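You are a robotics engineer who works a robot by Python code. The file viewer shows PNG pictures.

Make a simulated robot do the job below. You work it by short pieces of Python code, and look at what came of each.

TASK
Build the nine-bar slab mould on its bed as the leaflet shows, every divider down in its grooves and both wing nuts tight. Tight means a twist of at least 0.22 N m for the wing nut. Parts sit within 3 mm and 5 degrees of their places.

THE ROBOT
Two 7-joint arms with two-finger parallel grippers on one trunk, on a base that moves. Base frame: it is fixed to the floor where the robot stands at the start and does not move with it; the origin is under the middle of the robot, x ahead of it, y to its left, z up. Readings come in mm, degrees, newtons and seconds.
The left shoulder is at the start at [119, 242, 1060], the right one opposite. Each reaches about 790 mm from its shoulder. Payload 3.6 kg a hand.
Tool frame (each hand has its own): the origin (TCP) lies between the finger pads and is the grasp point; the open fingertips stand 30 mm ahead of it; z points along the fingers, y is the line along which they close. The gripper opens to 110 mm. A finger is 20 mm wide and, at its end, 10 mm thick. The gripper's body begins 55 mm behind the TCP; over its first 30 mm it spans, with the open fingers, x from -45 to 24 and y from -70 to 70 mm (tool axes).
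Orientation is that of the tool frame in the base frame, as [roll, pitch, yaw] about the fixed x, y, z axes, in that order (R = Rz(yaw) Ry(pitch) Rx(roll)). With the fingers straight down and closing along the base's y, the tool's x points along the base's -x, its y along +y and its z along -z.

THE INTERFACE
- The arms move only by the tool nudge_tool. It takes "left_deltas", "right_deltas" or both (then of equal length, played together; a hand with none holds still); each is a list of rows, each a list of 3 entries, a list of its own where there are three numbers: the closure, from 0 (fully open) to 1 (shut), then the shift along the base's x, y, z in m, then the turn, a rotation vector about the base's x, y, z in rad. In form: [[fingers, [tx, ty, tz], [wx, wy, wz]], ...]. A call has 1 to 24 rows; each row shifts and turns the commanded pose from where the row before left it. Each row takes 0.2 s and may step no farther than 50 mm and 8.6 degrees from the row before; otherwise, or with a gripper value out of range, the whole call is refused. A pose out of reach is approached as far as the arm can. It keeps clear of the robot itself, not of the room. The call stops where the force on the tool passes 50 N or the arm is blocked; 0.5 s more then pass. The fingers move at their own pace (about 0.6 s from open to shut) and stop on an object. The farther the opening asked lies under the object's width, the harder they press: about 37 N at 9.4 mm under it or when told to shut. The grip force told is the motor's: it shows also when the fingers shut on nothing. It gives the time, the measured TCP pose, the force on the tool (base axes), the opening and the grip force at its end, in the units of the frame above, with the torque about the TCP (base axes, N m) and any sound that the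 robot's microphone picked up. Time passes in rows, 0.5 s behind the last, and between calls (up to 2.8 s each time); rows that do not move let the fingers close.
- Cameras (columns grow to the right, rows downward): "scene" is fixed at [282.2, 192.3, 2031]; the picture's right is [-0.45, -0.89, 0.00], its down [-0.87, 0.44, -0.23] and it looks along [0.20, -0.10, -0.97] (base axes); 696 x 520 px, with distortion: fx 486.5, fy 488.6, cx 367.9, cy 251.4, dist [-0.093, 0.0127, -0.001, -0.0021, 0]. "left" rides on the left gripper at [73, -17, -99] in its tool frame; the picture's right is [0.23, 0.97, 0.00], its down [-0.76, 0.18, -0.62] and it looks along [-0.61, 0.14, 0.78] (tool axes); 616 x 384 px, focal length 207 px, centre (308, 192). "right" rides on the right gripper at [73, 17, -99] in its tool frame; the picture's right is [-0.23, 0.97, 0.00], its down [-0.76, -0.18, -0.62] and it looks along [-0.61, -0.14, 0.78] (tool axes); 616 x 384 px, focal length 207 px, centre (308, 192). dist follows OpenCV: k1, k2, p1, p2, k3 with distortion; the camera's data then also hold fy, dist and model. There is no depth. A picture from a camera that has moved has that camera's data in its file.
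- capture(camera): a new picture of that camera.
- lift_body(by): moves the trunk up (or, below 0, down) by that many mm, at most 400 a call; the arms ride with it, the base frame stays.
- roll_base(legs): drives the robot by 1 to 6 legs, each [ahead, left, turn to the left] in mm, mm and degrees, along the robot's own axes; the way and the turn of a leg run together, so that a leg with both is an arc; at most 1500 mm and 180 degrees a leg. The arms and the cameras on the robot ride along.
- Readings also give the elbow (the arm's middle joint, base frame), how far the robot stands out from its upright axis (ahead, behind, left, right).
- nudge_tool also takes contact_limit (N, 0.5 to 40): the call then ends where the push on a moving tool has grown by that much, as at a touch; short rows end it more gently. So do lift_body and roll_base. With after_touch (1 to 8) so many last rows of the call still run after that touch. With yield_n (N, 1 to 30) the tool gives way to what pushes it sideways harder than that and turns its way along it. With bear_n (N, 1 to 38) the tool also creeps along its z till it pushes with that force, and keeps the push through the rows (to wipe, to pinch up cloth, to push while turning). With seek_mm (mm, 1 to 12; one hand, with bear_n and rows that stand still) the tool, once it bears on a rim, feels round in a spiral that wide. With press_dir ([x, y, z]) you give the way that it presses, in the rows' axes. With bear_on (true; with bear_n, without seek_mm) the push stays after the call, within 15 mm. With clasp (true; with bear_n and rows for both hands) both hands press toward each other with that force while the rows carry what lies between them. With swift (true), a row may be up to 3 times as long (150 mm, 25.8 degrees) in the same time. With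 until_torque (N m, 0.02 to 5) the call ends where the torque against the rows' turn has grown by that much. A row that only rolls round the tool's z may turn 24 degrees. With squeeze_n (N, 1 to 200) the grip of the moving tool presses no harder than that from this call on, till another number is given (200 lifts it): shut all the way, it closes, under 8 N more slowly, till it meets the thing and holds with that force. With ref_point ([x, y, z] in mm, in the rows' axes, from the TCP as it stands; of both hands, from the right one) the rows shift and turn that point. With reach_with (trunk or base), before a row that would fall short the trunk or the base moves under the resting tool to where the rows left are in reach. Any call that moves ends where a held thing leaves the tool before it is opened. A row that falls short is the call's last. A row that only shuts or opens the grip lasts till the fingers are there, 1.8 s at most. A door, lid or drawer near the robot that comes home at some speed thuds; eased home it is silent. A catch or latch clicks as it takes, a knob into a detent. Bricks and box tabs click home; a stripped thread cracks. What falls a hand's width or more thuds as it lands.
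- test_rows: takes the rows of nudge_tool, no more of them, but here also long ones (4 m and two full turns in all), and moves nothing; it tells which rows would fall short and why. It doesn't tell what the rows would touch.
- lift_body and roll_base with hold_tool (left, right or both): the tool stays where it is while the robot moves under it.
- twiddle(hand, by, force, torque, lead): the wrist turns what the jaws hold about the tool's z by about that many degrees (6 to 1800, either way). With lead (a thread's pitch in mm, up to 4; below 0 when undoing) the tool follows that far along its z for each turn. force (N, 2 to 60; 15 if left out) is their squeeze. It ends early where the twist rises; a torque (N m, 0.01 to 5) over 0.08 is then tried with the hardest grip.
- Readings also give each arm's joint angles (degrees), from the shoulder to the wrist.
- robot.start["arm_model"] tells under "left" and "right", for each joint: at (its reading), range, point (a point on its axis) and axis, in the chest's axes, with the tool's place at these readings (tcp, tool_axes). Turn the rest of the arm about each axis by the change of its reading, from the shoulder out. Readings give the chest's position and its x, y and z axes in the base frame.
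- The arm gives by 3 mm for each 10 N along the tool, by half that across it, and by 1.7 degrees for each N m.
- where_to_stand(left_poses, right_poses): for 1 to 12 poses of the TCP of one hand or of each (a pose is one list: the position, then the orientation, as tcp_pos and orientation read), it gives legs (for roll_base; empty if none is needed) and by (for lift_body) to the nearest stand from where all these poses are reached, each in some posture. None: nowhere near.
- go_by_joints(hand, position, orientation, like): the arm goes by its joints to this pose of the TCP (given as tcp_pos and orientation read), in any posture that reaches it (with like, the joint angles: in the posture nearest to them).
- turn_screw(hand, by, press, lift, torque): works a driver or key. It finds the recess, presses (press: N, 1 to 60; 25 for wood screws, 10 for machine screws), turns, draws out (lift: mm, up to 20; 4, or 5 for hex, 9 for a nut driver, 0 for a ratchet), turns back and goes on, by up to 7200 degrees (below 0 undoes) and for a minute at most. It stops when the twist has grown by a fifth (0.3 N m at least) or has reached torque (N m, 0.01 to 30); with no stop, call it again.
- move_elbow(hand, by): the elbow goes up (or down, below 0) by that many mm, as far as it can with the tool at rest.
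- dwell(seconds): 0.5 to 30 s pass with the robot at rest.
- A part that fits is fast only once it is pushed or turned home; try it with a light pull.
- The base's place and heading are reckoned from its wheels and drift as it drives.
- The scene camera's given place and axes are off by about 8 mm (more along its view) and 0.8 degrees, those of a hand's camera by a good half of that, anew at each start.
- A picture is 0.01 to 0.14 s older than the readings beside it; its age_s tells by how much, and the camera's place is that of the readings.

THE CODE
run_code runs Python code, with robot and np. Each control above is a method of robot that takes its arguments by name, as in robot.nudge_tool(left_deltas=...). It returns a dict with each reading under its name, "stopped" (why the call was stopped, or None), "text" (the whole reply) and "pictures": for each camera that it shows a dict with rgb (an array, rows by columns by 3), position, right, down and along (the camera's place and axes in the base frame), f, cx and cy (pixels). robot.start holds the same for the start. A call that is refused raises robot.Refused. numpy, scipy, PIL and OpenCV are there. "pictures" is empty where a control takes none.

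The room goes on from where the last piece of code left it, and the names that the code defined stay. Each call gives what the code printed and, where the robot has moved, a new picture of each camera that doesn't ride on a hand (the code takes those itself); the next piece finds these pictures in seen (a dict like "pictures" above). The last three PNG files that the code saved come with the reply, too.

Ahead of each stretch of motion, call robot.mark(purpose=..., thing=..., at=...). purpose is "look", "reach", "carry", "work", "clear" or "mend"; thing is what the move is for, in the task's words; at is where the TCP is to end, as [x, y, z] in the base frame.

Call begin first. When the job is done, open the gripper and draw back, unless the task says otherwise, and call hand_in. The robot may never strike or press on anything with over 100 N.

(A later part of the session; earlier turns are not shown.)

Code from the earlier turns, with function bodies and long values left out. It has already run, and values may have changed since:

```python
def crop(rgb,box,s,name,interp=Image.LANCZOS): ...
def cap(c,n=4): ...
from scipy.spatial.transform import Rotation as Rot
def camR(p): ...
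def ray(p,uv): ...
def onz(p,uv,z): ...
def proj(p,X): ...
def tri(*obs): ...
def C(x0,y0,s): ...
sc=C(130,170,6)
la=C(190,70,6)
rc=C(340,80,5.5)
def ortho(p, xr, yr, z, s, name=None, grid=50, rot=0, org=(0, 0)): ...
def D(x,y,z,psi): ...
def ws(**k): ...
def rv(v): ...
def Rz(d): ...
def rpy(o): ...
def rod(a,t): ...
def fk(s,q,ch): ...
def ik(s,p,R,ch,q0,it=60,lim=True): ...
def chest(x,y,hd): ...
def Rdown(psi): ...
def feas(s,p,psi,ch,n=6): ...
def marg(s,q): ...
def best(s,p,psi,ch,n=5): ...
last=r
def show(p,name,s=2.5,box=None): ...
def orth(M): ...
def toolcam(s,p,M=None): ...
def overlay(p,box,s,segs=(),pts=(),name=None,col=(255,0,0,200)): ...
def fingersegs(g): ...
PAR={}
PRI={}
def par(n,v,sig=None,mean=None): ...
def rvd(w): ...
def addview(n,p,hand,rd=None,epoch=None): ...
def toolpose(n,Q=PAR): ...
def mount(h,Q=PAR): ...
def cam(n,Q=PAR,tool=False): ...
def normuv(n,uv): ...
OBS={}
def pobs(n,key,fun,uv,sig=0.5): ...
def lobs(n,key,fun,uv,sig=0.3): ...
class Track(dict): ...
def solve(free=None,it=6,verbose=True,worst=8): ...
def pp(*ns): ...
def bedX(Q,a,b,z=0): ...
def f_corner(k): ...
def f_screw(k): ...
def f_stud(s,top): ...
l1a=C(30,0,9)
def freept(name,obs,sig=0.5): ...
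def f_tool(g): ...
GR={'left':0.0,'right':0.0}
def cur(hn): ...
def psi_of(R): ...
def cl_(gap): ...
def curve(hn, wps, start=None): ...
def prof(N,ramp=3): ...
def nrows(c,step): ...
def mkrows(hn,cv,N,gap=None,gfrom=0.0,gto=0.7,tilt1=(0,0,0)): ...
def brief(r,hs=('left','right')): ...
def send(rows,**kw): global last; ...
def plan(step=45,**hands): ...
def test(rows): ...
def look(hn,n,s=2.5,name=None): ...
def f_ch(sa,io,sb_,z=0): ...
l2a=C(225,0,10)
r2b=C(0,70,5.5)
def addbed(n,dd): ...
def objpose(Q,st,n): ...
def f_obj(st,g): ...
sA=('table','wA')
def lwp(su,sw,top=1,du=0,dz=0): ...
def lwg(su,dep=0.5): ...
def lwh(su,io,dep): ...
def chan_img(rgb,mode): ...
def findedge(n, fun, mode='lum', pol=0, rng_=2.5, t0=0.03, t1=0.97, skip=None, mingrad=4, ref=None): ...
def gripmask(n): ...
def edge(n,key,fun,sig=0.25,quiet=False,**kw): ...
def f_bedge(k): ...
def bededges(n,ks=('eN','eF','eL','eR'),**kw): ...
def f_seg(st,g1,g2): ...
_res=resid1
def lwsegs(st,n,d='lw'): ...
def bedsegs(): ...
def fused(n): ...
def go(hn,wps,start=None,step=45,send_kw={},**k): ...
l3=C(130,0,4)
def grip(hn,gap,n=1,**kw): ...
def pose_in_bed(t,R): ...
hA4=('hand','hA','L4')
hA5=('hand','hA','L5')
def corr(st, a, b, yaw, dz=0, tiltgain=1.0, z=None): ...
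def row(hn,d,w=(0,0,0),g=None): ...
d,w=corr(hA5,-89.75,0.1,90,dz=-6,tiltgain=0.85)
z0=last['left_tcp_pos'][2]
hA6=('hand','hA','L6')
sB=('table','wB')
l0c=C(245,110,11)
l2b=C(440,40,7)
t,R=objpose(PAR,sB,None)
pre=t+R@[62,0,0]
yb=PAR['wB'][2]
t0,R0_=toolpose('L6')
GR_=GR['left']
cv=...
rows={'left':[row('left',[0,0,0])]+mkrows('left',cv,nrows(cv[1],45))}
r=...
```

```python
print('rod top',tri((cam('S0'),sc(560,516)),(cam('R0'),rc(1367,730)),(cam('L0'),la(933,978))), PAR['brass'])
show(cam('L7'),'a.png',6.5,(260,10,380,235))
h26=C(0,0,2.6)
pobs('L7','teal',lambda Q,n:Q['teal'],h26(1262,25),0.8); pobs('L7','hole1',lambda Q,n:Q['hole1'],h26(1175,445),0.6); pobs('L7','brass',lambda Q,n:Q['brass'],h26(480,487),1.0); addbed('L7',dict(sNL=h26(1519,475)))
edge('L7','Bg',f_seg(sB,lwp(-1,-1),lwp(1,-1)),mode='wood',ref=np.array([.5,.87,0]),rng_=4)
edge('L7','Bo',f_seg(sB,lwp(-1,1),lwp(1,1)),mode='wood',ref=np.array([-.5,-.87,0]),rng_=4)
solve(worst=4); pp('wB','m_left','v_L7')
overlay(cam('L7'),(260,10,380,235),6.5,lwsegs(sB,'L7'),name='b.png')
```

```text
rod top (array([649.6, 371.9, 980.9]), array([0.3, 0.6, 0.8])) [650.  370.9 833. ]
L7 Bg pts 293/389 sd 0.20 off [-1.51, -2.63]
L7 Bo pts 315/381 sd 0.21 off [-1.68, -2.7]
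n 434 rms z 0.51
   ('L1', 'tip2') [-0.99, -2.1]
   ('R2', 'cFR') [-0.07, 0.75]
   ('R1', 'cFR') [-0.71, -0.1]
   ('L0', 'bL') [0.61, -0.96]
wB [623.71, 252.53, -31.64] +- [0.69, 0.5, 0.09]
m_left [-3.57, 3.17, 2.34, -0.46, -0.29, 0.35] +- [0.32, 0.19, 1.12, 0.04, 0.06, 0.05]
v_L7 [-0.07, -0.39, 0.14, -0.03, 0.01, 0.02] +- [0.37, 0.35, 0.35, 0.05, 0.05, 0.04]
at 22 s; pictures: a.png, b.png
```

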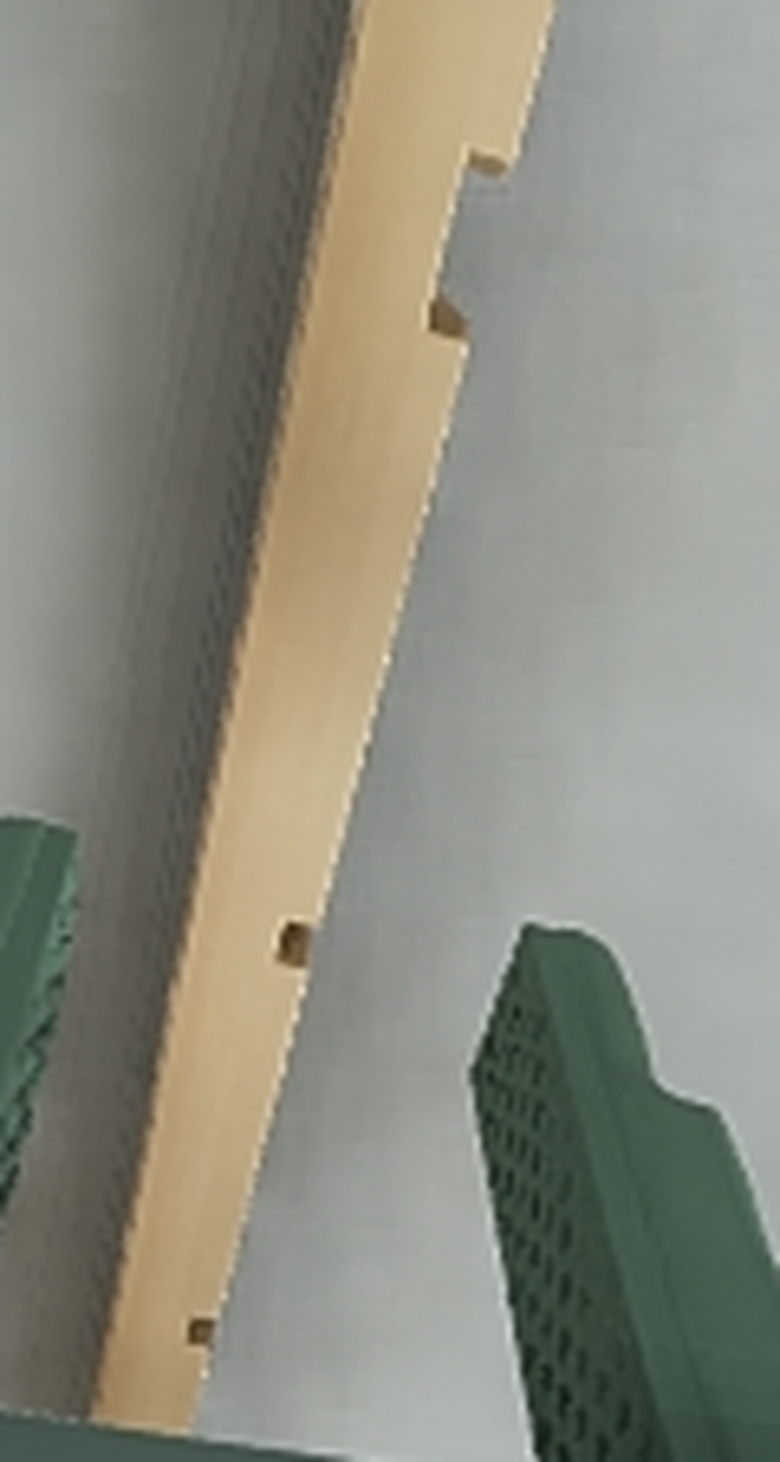

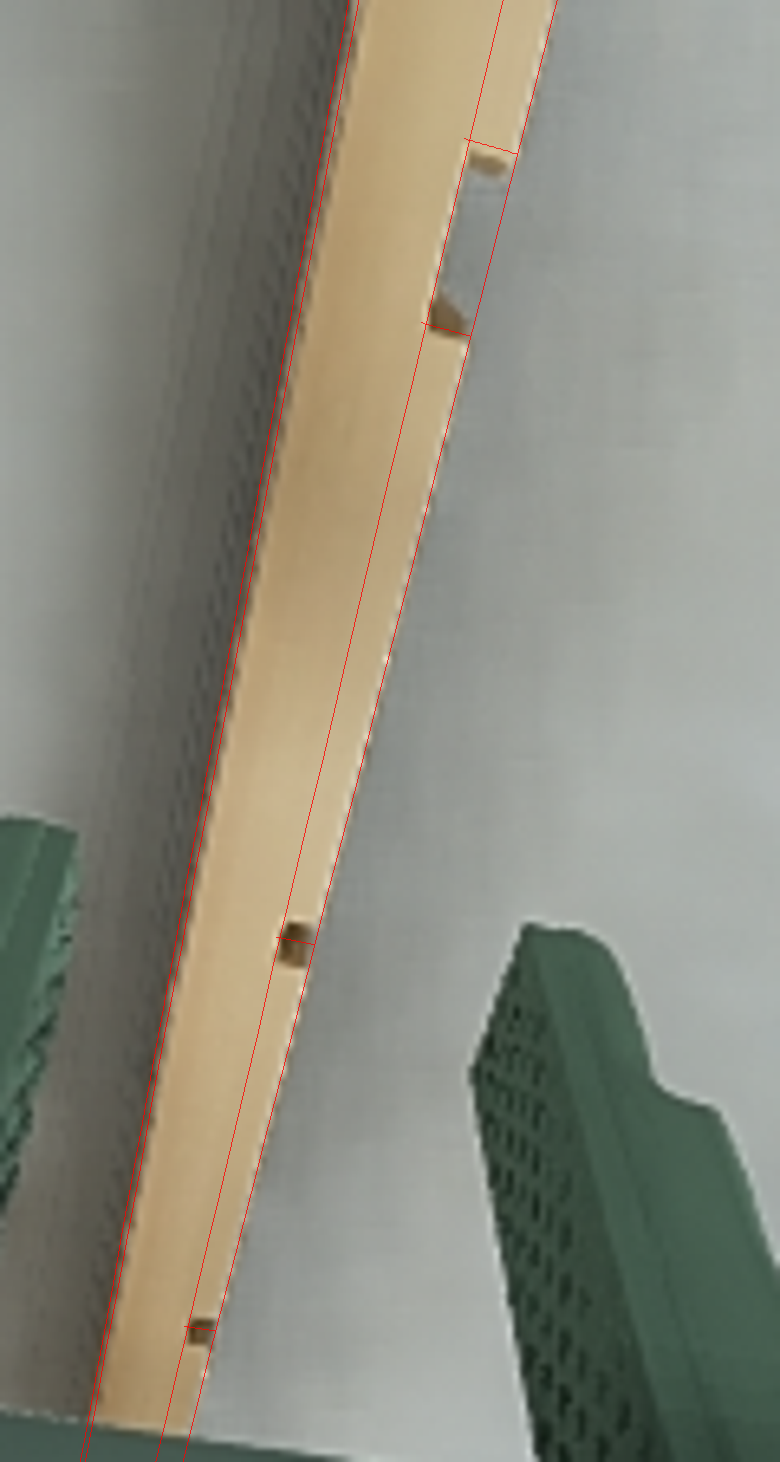

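```python
l7=C(260,10,6.5)
for key,g,uv,sg in [('g2',lwg(1),(295,945),.5),('g1',lwg(-1),(201,1332),.5),('ho1',lwh(1,1,1),(468,148),.5),('hi1',lwh(1,0,1),(428,331),.5),('ho0',lwh(1,1,0),(515,160),.7),('hi0',lwh(1,0,0),(468,343),.7)]:
    pobs('L7','B'+key,f_obj(sB,g),l7(*uv),sg)
solve(worst=3); pp('wB','lw','table')
t,R=objpose(PAR,sB,None); g=t+R@[22,0,0]; g[2]=858; yb=PAR['wB'][2]; e=R@[8,0,0]; print(g)
robot.mark(purpose='reach',thing='second long wall',at=g.round().tolist())
r=go('left',[(g[0]+e[0],g[1]+e[1],890,yb),(*g,yb)],start=toolpose('L7'),step=25,gap=34)
look('left','L8'); 
edge('L8','Bg',f_seg(sB,lwp(-1,-1),lwp(1,-1)),mode='wood',ref=np.array([.5,.87,0]),rng_=4)
solve(verbose=False); t,R=objpose(PAR,sB,None); tt,Rt=toolpose('L8'); print('wall in tool',Rt.T@(t-tt),psi_of(Rt)-psi_of(R))
overlay(cam('L8'),(130,0,480,260),4,lwsegs(sB,'L8'),name='a.png')
if abs((Rt.T@(t-tt))[1])<1.5: r=grip('left',0)
```

```text
n 446 rms z 0.52
   ('L1', 'tip2') [-1.02, -2.09]
   ('R2', 'cFR') [-0.07, 0.75]
   ('R1', 'cFR') [-0.71, -0.11]
wB [623.3, 252.77, -31.65] +- [0.46, 0.4, 0.09]
lw [159.36, 9.18, 49.24, 39.34, 114.77, 130.77, 5.25] +- [0.47, 0.07, 0.83, 0.3, 0.38, 0.39, 0.2]
table [802.93] +- [1.34]
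[642.  241.2 858. ]
t 23.1 stopped: None
left [641.5, 240.7, 858.1] [-180.0, 0.2, -31.6] F [0.3, 0.7, 0.5] T [-0.01, -0.01, 0.03] gap 34.5 0.0 
     q [125.1, 115.3, -105.5, 130.9, -135.3, 119.2, -25.0] elb [424.5, 431.1, 1016.2]
  | left joints allow a turn about the tool's z of: [160.0, -220.0]
chest [222.5, -71.8, 1066.4] [137.4, -20.9, -30.5]
L8 Bg pts 324/445 sd 0.20 off [0.44, 0.65]
wall in tool [-21.8   0.4  55. ] 0.036495086737154736
t 23.7 stopped: None
left [642.0, 240.8, 858.7] [179.9, 0.5, -31.5] F [-1.4, 0.1, 0.8] T [0.01, 0.08, 0.05] gap 17.6 37.1 
     q [124.9, 114.9, -105.5, 130.7, -135.2, 119.5, -24.9] elb [427.0, 430.6, 1017.2]
  | left joints allow a turn about the tool's z of: [160.0, -220.0]
chest [222.3, -71.9, 1066.4] [137.4, -20.9, -30.5]
at 24 s; pictures: scene, a.png
```

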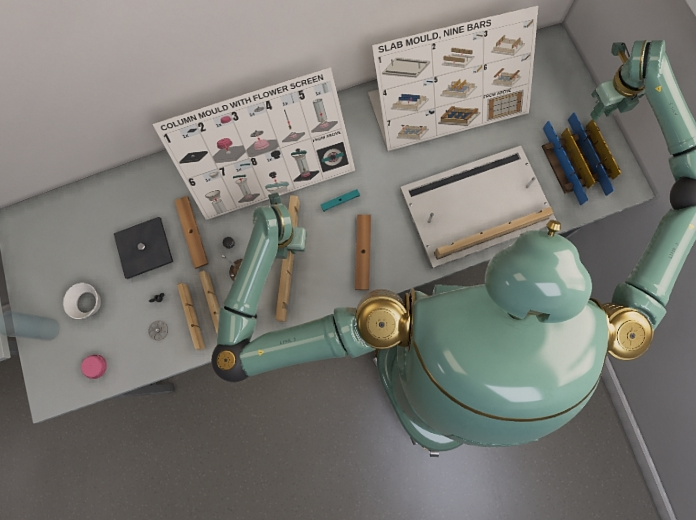

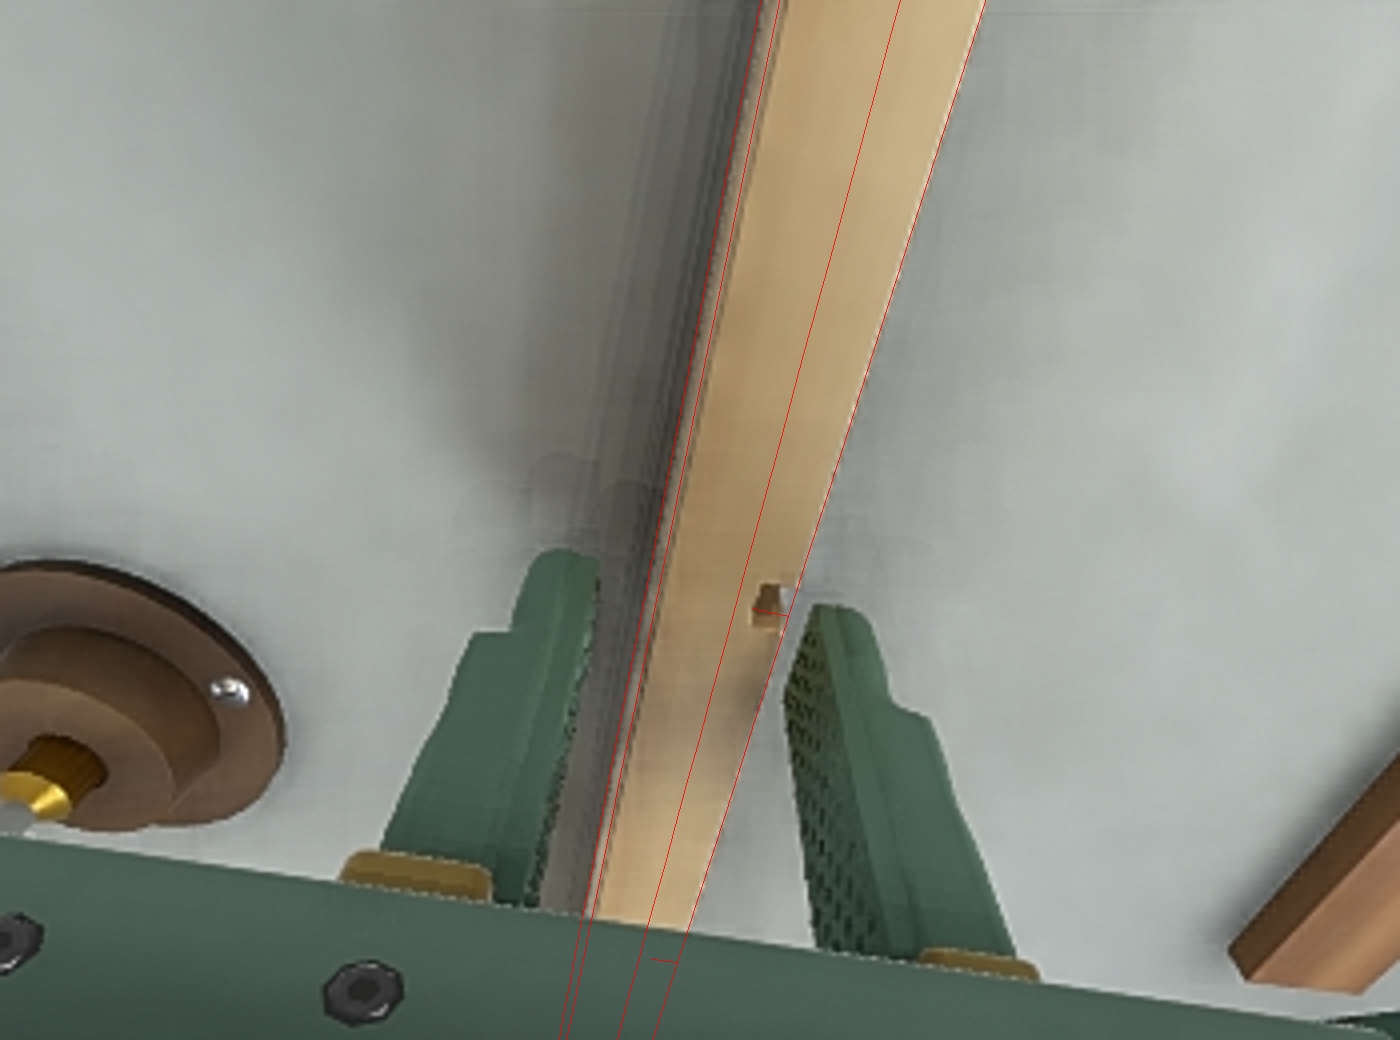

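```python
look('left','L9'); t,R=toolpose('L9')
wps=[(t[0],t[1],t[2]+25,-31.6),(645,200,925,-35),(640,50,955,-60),(620,-200,945,-90),(614,-283,915,-97),(613.5,-289.1,886,-97.1)]
cv=curve('left',wps,(t,R)); rows={'left':mkrows('left',cv,nrows(cv[1],42))}; r=test(rows)
if 'every row' in r['text']:
    robot.mark(purpose='carry',thing='second long wall',at=[614,-289,886])
    r=send(rows)
    look('left','L10'); look('right','R10')
    par('hB',[-22,0,55,0,0,0],[3,0.4,3,0.3,0.3,0.6]); hB10=('hand','hB','L10')
    overlay(cam('L10'),(0,0,616,300),2.6,lwsegs(hB10,'L10')+bedsegs(),name='a.png'); overlay(cam('R10'),(0,60,270,260),5.8,lwsegs(hB10,'R10')+bedsegs(),name='b.png'); show(cam('R10'),'c.png',5.8,(0,60,270,260))
    print(pose_in_bed(*objpose(PAR,hB10,None)).round(2).tolist())
```

```text
18 rows: every row is in reach
t 27.8 stopped: None
left [613.1, -290.5, 887.2] [-180.0, 0.0, -97.0] F [-0.1, -0.4, -1.1] T [-0.01, -0.01, 0.01] gap 17.6 37.2 
     q [113.1, 11.2, -96.4, 83.4, -115.3, 103.7, -27.5] elb [644.0, -1.1, 1092.3]
  | left joints allow a turn about the tool's z of: [140.0, -220.0]
chest [223.4, -71.2, 1066.2] [137.4, -20.9, -30.5]
[89.12, -2.18, 12.98, -89.96, -0.07, -0.09]
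at 28 s; pictures: scene, a.png, b.png, c.png
```

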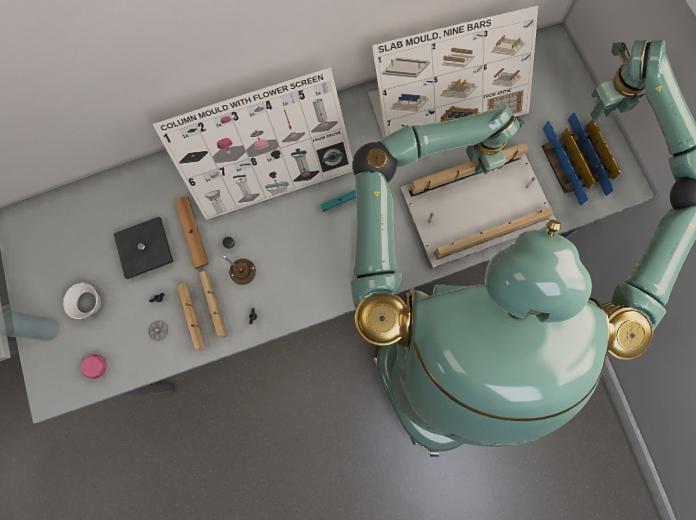

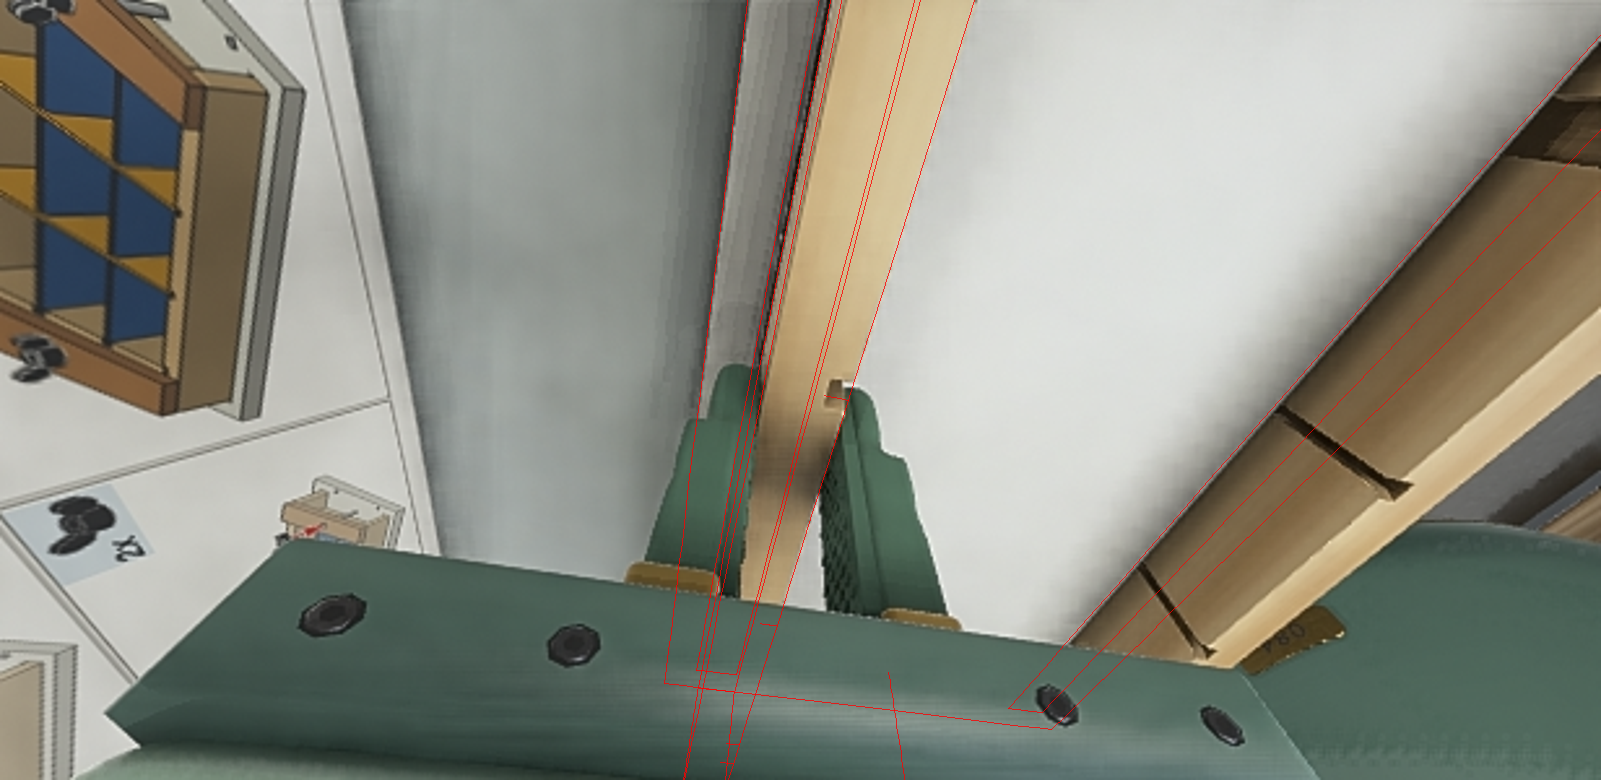

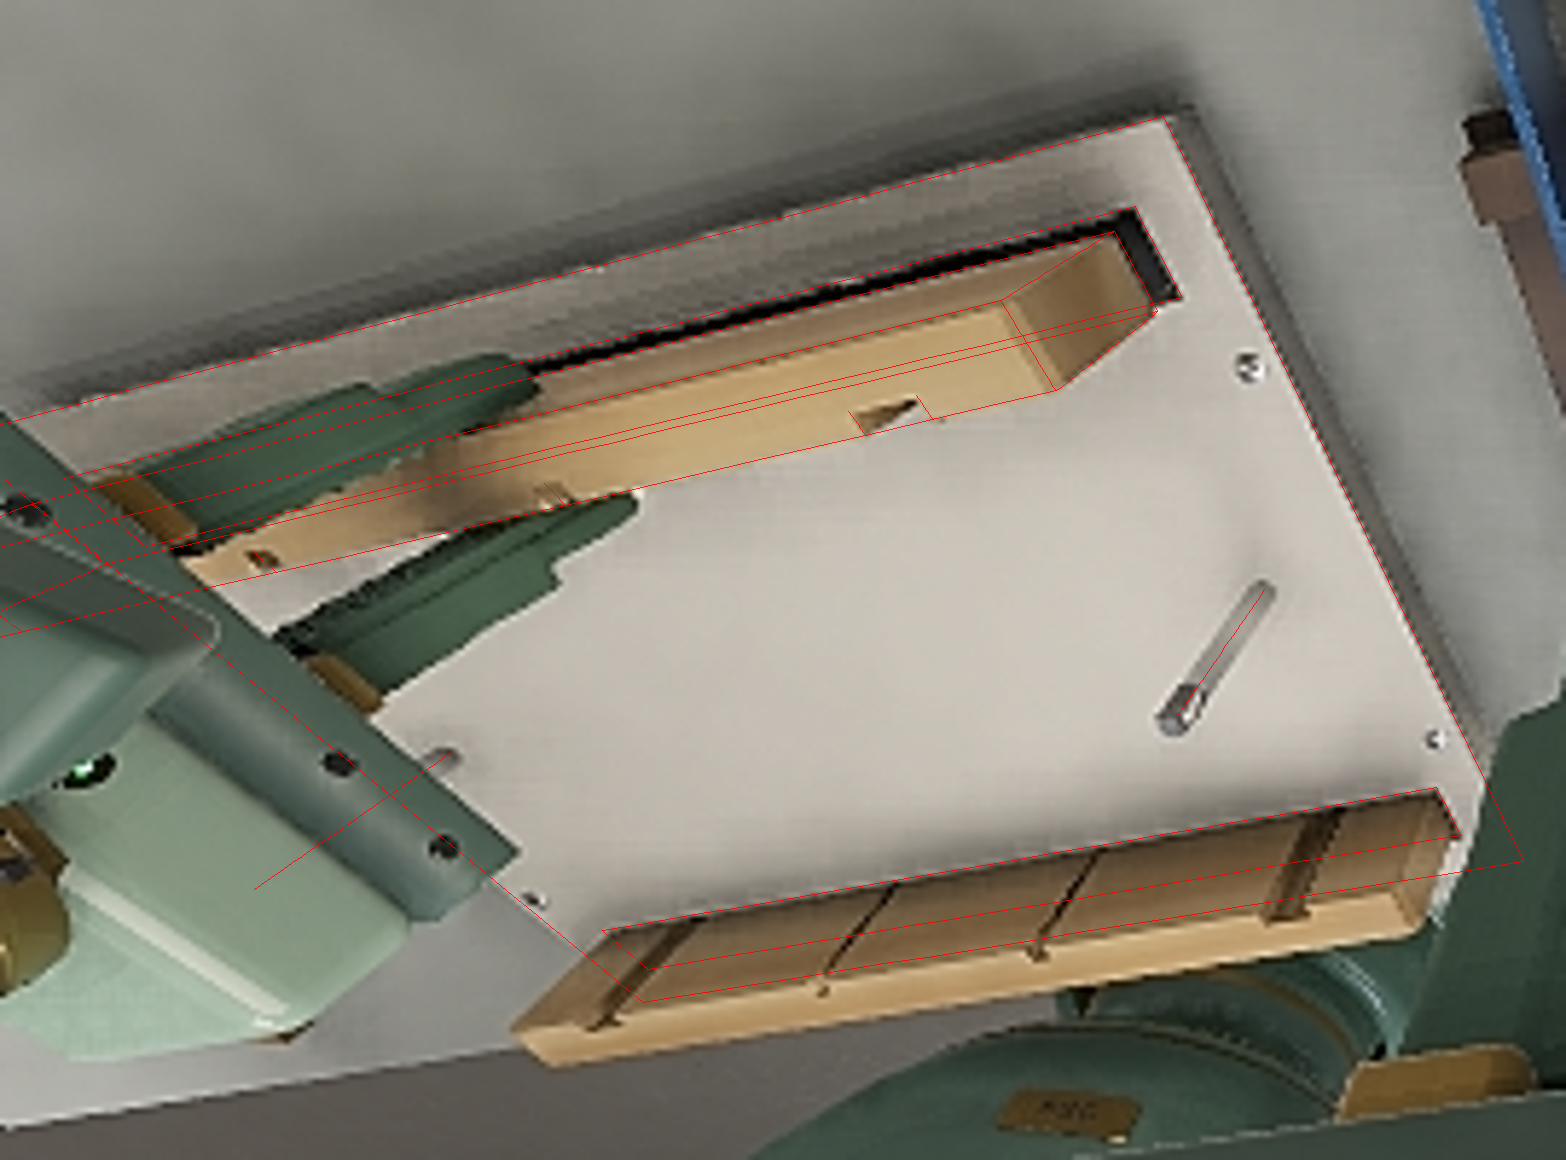

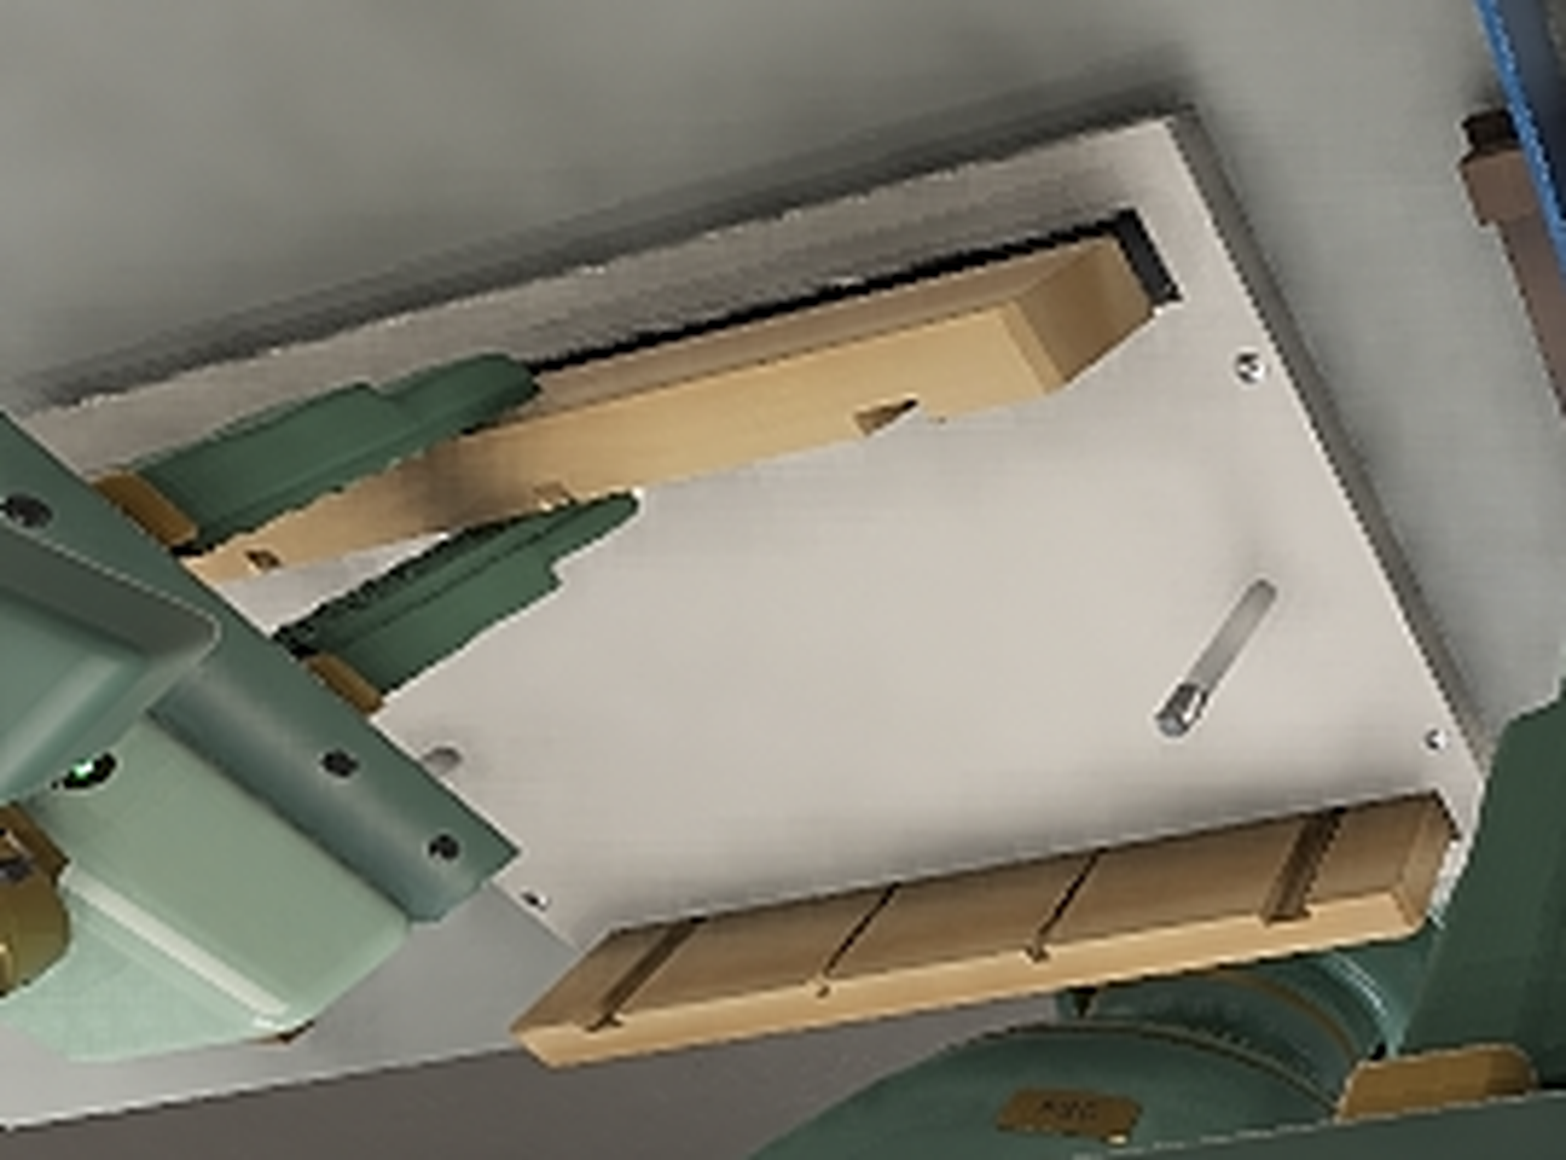

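```python
par('pA',[-89.75,0,-5,90,0,0],[0.4,0.6,0.3,0.15,0.1,0.4]); pA=('bed','pA')
r10=C(0,60,5.8); r7=C(70,180,8)
addbed('R10',dict(cFR=r10(1168,115),sFR=r10(1250,368),sNR=r10(1437,739),sNL=r10(534,899),tR=r10(1174,722),bR=r10(1264,589),bL=r10(446,756),kFRo=r10(1137,207),kFRi=r10(1184,299)))
bededges('R10',('eF','eR')); bededges('L10',('eF',)); bededges('R7',('eF','eR','eL'))
addbed('R7',dict(sNR=r7(1424,56),sNL=r7(180,279),bL=r7(62,80)))
for key,g,uv,sg in [('g1',lwg(-1),(262,560),.5),('g2',lwg(1),(548,496),.8),('hi0',lwh(1,0,0),(866,436),.6),('hi1',lwh(1,0,1),(855,413),.6)]:
    pobs('R10','B'+key,f_obj(hB10,g),r10(*uv),sg)
for key,g,uv,sg in [('g2',lwg(1),(822,987),.6),('g1',lwg(-1),(1036,951),.5),('hi1',lwh(-1,0,1),(1267,924),.6),('ho1',lwh(-1,1,1),(1314,914),.6)]:
    pobs('R10','A'+key,f_obj(pA,g),r10(*uv),sg)
for key,g,uv,sg in [('g2',lwg(1),(572,401),.6),('g1',lwg(-1),(872,351),.5),('hi1',lwh(-1,0,1),(1185,311),.6),('ho1',lwh(-1,1,1),(1254,298),.6),('ho2',lwh(1,1,1),(250,463),.7),('hi2',lwh(1,0,1),(308,452),.7)]:
    pobs('R7','A'+key,f_obj(pA,g),r7(*uv),sg)
edge('R10','Bg',f_seg(hB10,lwp(-1,-1),lwp(1,-1)),mode='wood',ref=np.array([1.,0,0]),t0=0.7,t1=0.97,skip=lambda t:0.85<t<0.92)
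edge('R10','Bob',f_seg(hB10,lwp(-1,1,0),lwp(1,1,0)),mode='wood',ref=np.array([0,0,1.]),t0=0.62,sig=0.4)
edge('L10','Bg',f_seg(hB10,lwp(-1,-1),lwp(1,-1)),mode='wood',ref=np.array([1.,0,0]))
for n in ('R7','R10','L10'): edge(n,'Ao',f_seg(pA,lwp(-1,1),lwp(1,1)),mode='wood',ref=np.array([1.,0,0]))
edge('L10','kNi',lambda Q,n:np.array([f_ch(-1,0,1)(Q,n),f_ch(-1,0,-1)(Q,n)]),ref=np.array([1.,0,0]),sig=0.4)
solve(worst=4)
overlay(cam('L10'),(400,0,616,270),5.5,lwsegs(pA,'L10'),name='a.png'); overlay(cam('L10'),(270,110,370,210),12,lwsegs(hB10,'L10'),name='b.png')
pp('hB','pA','lw'); print(pose_in_bed(*objpose(PAR,hB10,None)).round(2).tolist())
```

```text
R10 eF pts 280/280 sd 0.38 off [-0.27, -0.44]
R10 eR pts 169/191 sd 0.20 off [-0.1, -0.18]
L10 eF pts 228/367 sd 0.20 off [0.56, 0.65]
R7 eF pts 280/281 sd 0.20 off [0.11, 0.14]
R7 eR pts 169/191 sd 0.20 off [-0.26, -0.28]
R7 eL pts 161/194 sd 0.20 off [-0.52, -0.51]
R10 Bg pts 66/90 sd 0.20 off [0.08, 0.37]
R10 Bob pts 106/106 sd 0.20 off [-0.1, 0.29]
L10 Bg pts 273/445 sd 0.20 off [-0.3, 0.53]
R7 Ao pts 170/204 sd 0.21 off [-0.71, -0.54]
R10 Ao pts 166/204 sd 0.21 off [-0.8, -0.64]
L10 Ao pts 47/360 sd 0.20 off [-2.25, -2.2]
L10 kNi pts 431/478 sd 0.20 off [1.08, 1.64]
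n 526 rms z 0.53
   ('L1', 'tip2') [-1.04, -2.03]
   ('R10', 'cFR') [-0.78, 0.39]
   ('R2', 'cFR') [-0.04, 0.77]
   ('R10', 'eF') [-0.21, -0.49]
hB [-21.45, -0.08, 55.22, -0.25, -0.15, 0.01] +- [1.8, 0.28, 1.55, 0.12, 0.25, 0.35]
pA [-89.8, 0.09, -4.88, 90.02, 0.02, 0.07] +- [0.33, 0.44, 0.28, 0.11, 0.09, 0.35]
lw [159.42, 9.17, 50.03, 39.21, 114.86, 130.84, 5.12] +- [0.43, 0.06, 0.42, 0.25, 0.32, 0.33, 0.18]
[89.57, -2.74, 12.19, -90.22, -0.09, 0.02]
at 28 s; pictures: a.png, b.png
```

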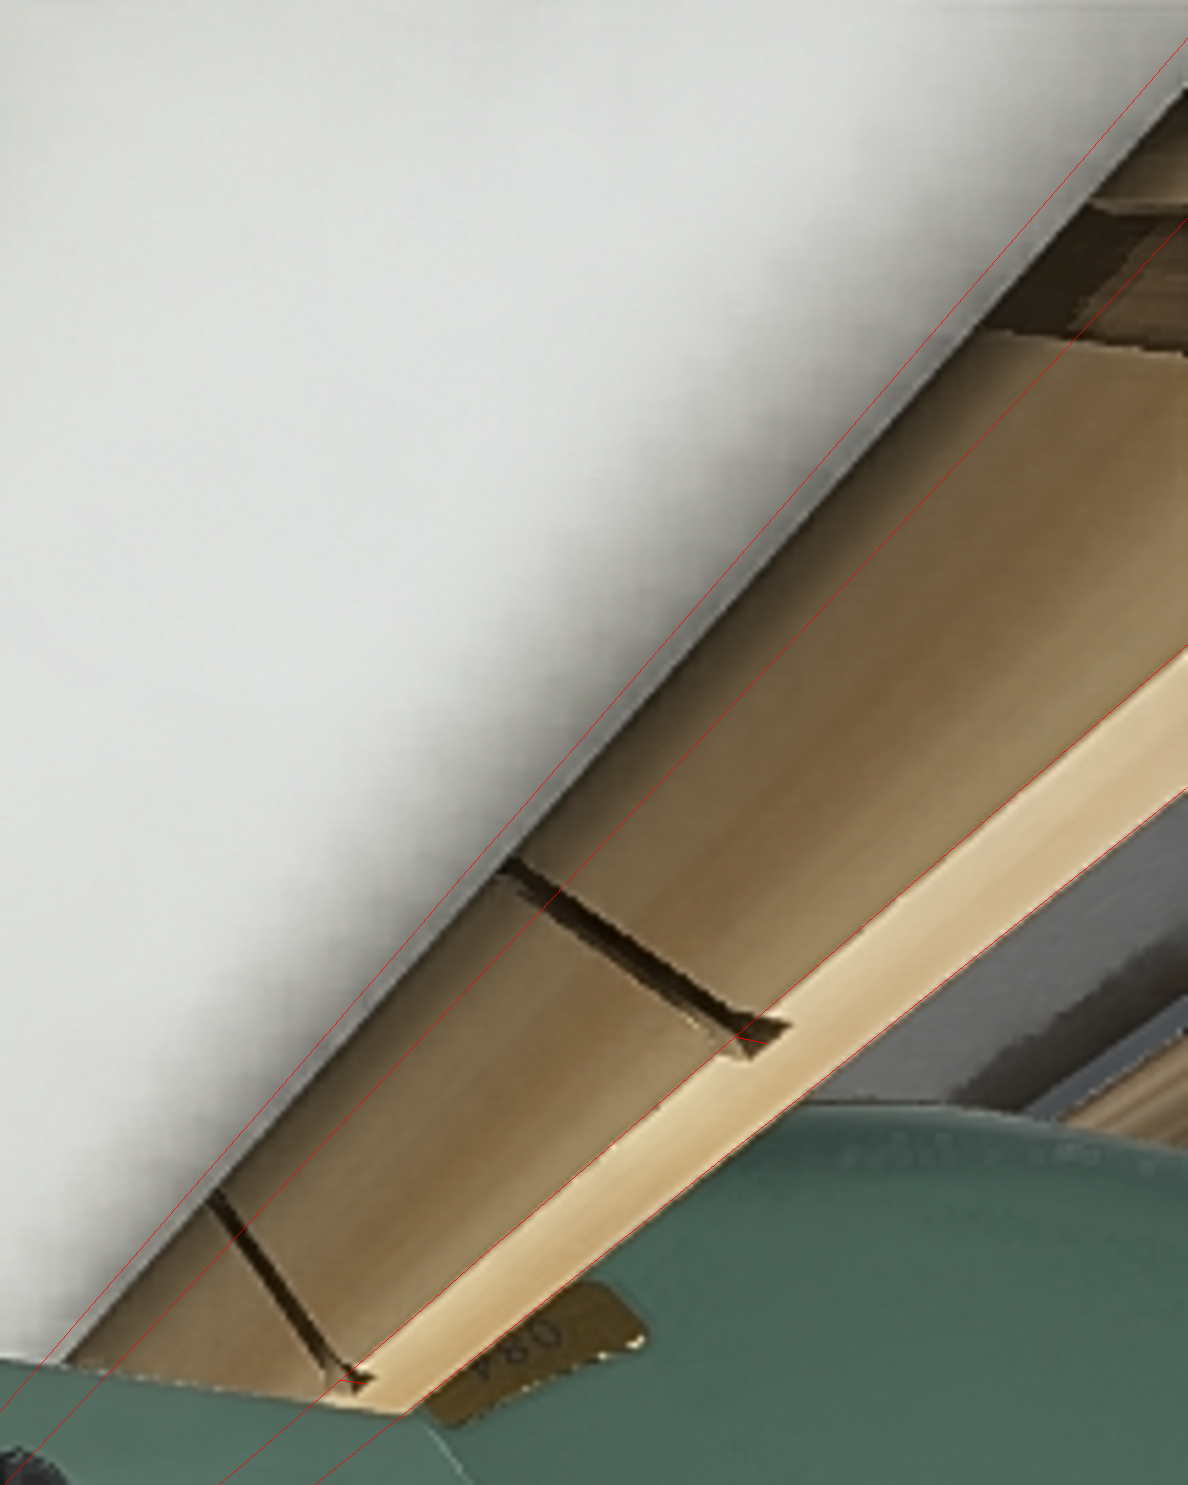

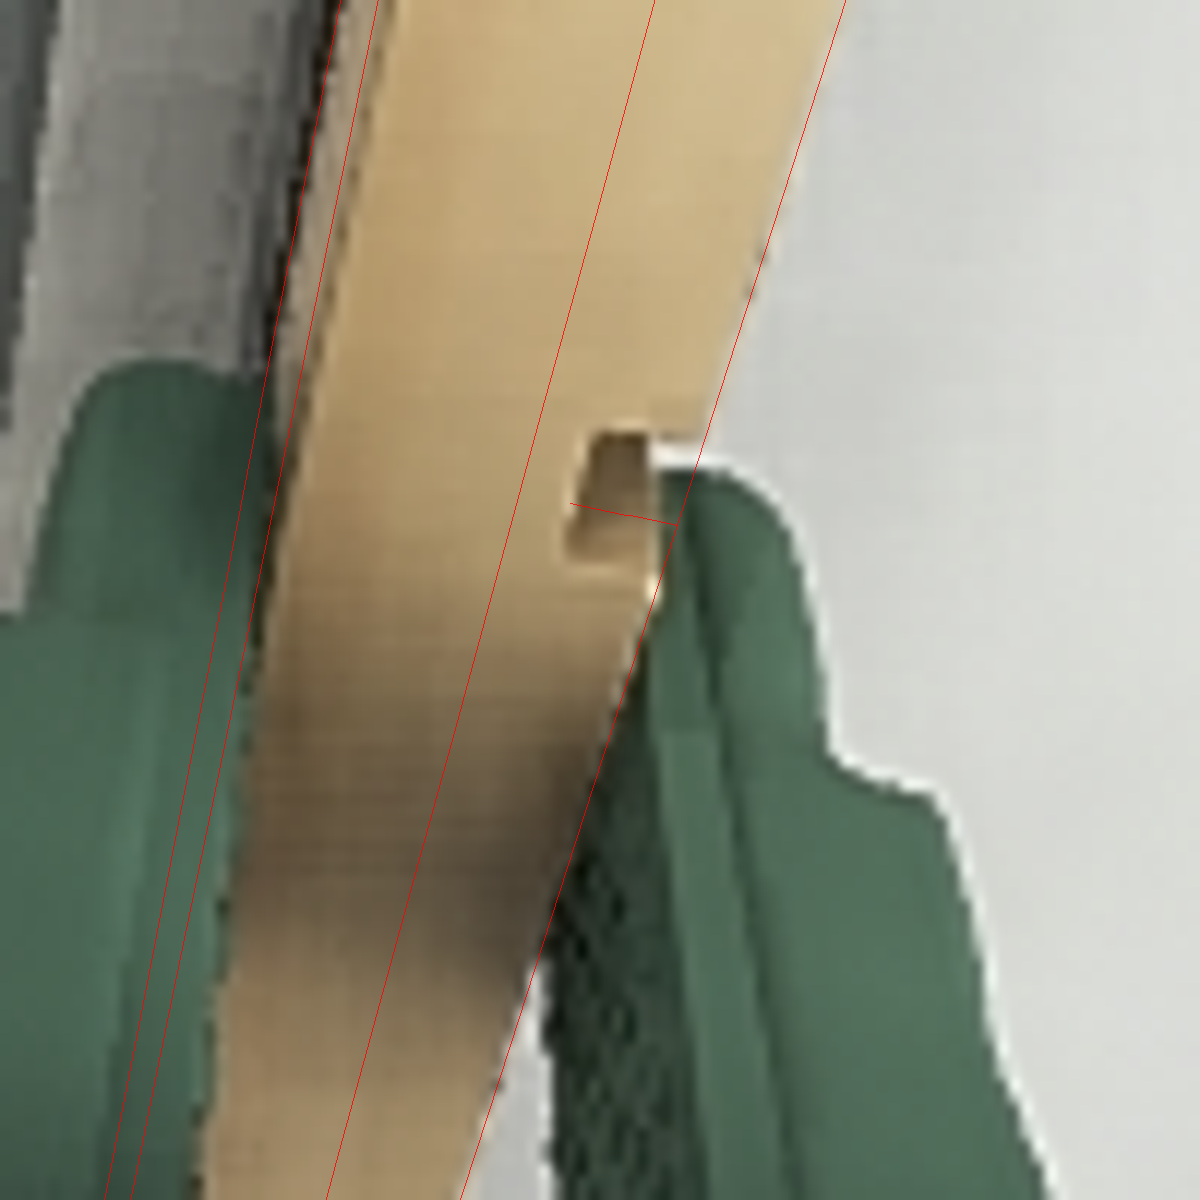

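```python
_res0=_res
def resid1(o,Q,cp):
    if o[0]=='c': return np.atleast_1d(o[2](Q,o[1]))
    return _res0(o,Q,cp)
def cobs(n,key,fun,sig): OBS[(n,key)]=('c',n,fun,None,sig)
def link(st0,sth,sig=0.3):
    def f(Q,n):
        t0,R0_=objpose(Q,st0,n); t1,R1_=objpose(Q,sth,n); d=R0_.T@(t1-t0); return d[[0,2]]
    cobs(sth[2],'link'+sth[1],f,sig)
link(sA,hA4); link(sB,('hand','hB','L9'))
pobs('L10','Bg2',f_obj(hB10,lwg(1)),C(270,110,12)(624,505),.6); pobs('L8','Bg2',f_obj(sB,lwg(1)),l3(772,608),.6)
pobs('L10','Ag1',f_obj(pA,lwg(-1)),C(400,0,5.5)(752,1036),.6); pobs('L10','Ag2',f_obj(pA,lwg(1)),C(400,0,5.5)(349,1380),.6)
edge('L10','Ao',f_seg(pA,lwp(-1,1),lwp(1,1)),mode='wood',ref=np.array([1.,0,0]))
solve(worst=4); pp('hB','pA','lw','table','bed'); print(pose_in_bed(*objpose(PAR,hB10,None)).round(2).tolist())
d,w=corr(hB10,89.75,0.0,-90,dz=-6,tiltgain=0.85); print(d,np.degrees(w).round(2).tolist())
robot.mark(purpose='carry',thing='second long wall',at=[614,-288,869])
z0=last['left_tcp_pos'][2]
r=send({'left':[row('left',d,w)]+[row('left',[0,0,-2.5])]*7},contact_limit=10)
print('sank',z0-last['left_tcp_pos'][2])
look('left','L11'); look('right','R11'); hB11=('hand','hB','L11')
print(pose_in_bed(*objpose(PAR,hB11,None)).round(2).tolist())
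overlay(cam('R11'),(0,60,270,260),5.8,lwsegs(hB11,'R11')+bedsegs(),name='b.png'); show(cam('R11'),'c.png',5.8,(0,60,270,260))
```

```text
L10 Ao pts 179/357 sd 0.20 off [-0.38, -0.19]
n 538 rms z 0.53
   ('L1', 'tip2') [-0.98, -2.07]
   ('R10', 'cFR') [-0.81, 0.38]
   ('R2', 'cFR') [-0.04, 0.76]
   ('R10', 'eF') [-0.21, -0.48]
hB [-21.85, -0.01, 55.96, -0.3, -0.13, -0.07] +- [0.49, 0.24, 1.14, 0.1, 0.23, 0.27]
pA [-89.82, 0.01, -4.85, 90.0, -0.0, 0.25] +- [0.33, 0.38, 0.28, 0.11, 0.08, 0.34]
lw [159.41, 9.19, 50.14, 39.38, 114.8, 130.8, 5.13] +- [0.41, 0.06, 0.41, 0.21, 0.29, 0.31, 0.17]
table [802.19] +- [1.1]
bed [527.06, -255.83, 819.28, -7.14] +- [0.17, 0.19, 1.07, 0.04]
[89.47, -2.21, 11.43, -90.24, 0.01, -0.01]
[ 0.7  2.1 -6. ] [-0.01, 0.01, 0.24]
t 30.0 stopped: stopped in row 8 (left hand): the force on the tool changed by as much as was asked; the commanded pose now lies on the row's line, as far along as the tool got
left [614.6, -288.0, 869.6] [-179.8, 0.4, -97.1] F [-0.5, 0.2, -0.1] T [0.13, 0.01, 0.0] gap 17.6 37.0 
     q [111.6, 11.4, -97.3, 83.7, -116.0, 102.3, -26.7] elb [645.8, -1.7, 1084.8]
  | left joints allow a turn about the tool's z of: [150.0, -220.0]
  | stopped in row 8 (left hand): the force on the tool changed by as much as was asked; the commanded pose now lies on the row's line, as far along as the tool got
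chest [223.4, -71.2, 1066.2] [137.4, -20.9, -30.5]
sank 17.600000000000023
[90.57, 1.57, -5.43, -90.26, 0.49, -0.06]
at 30 s; pictures: scene, b.png, c.png
```

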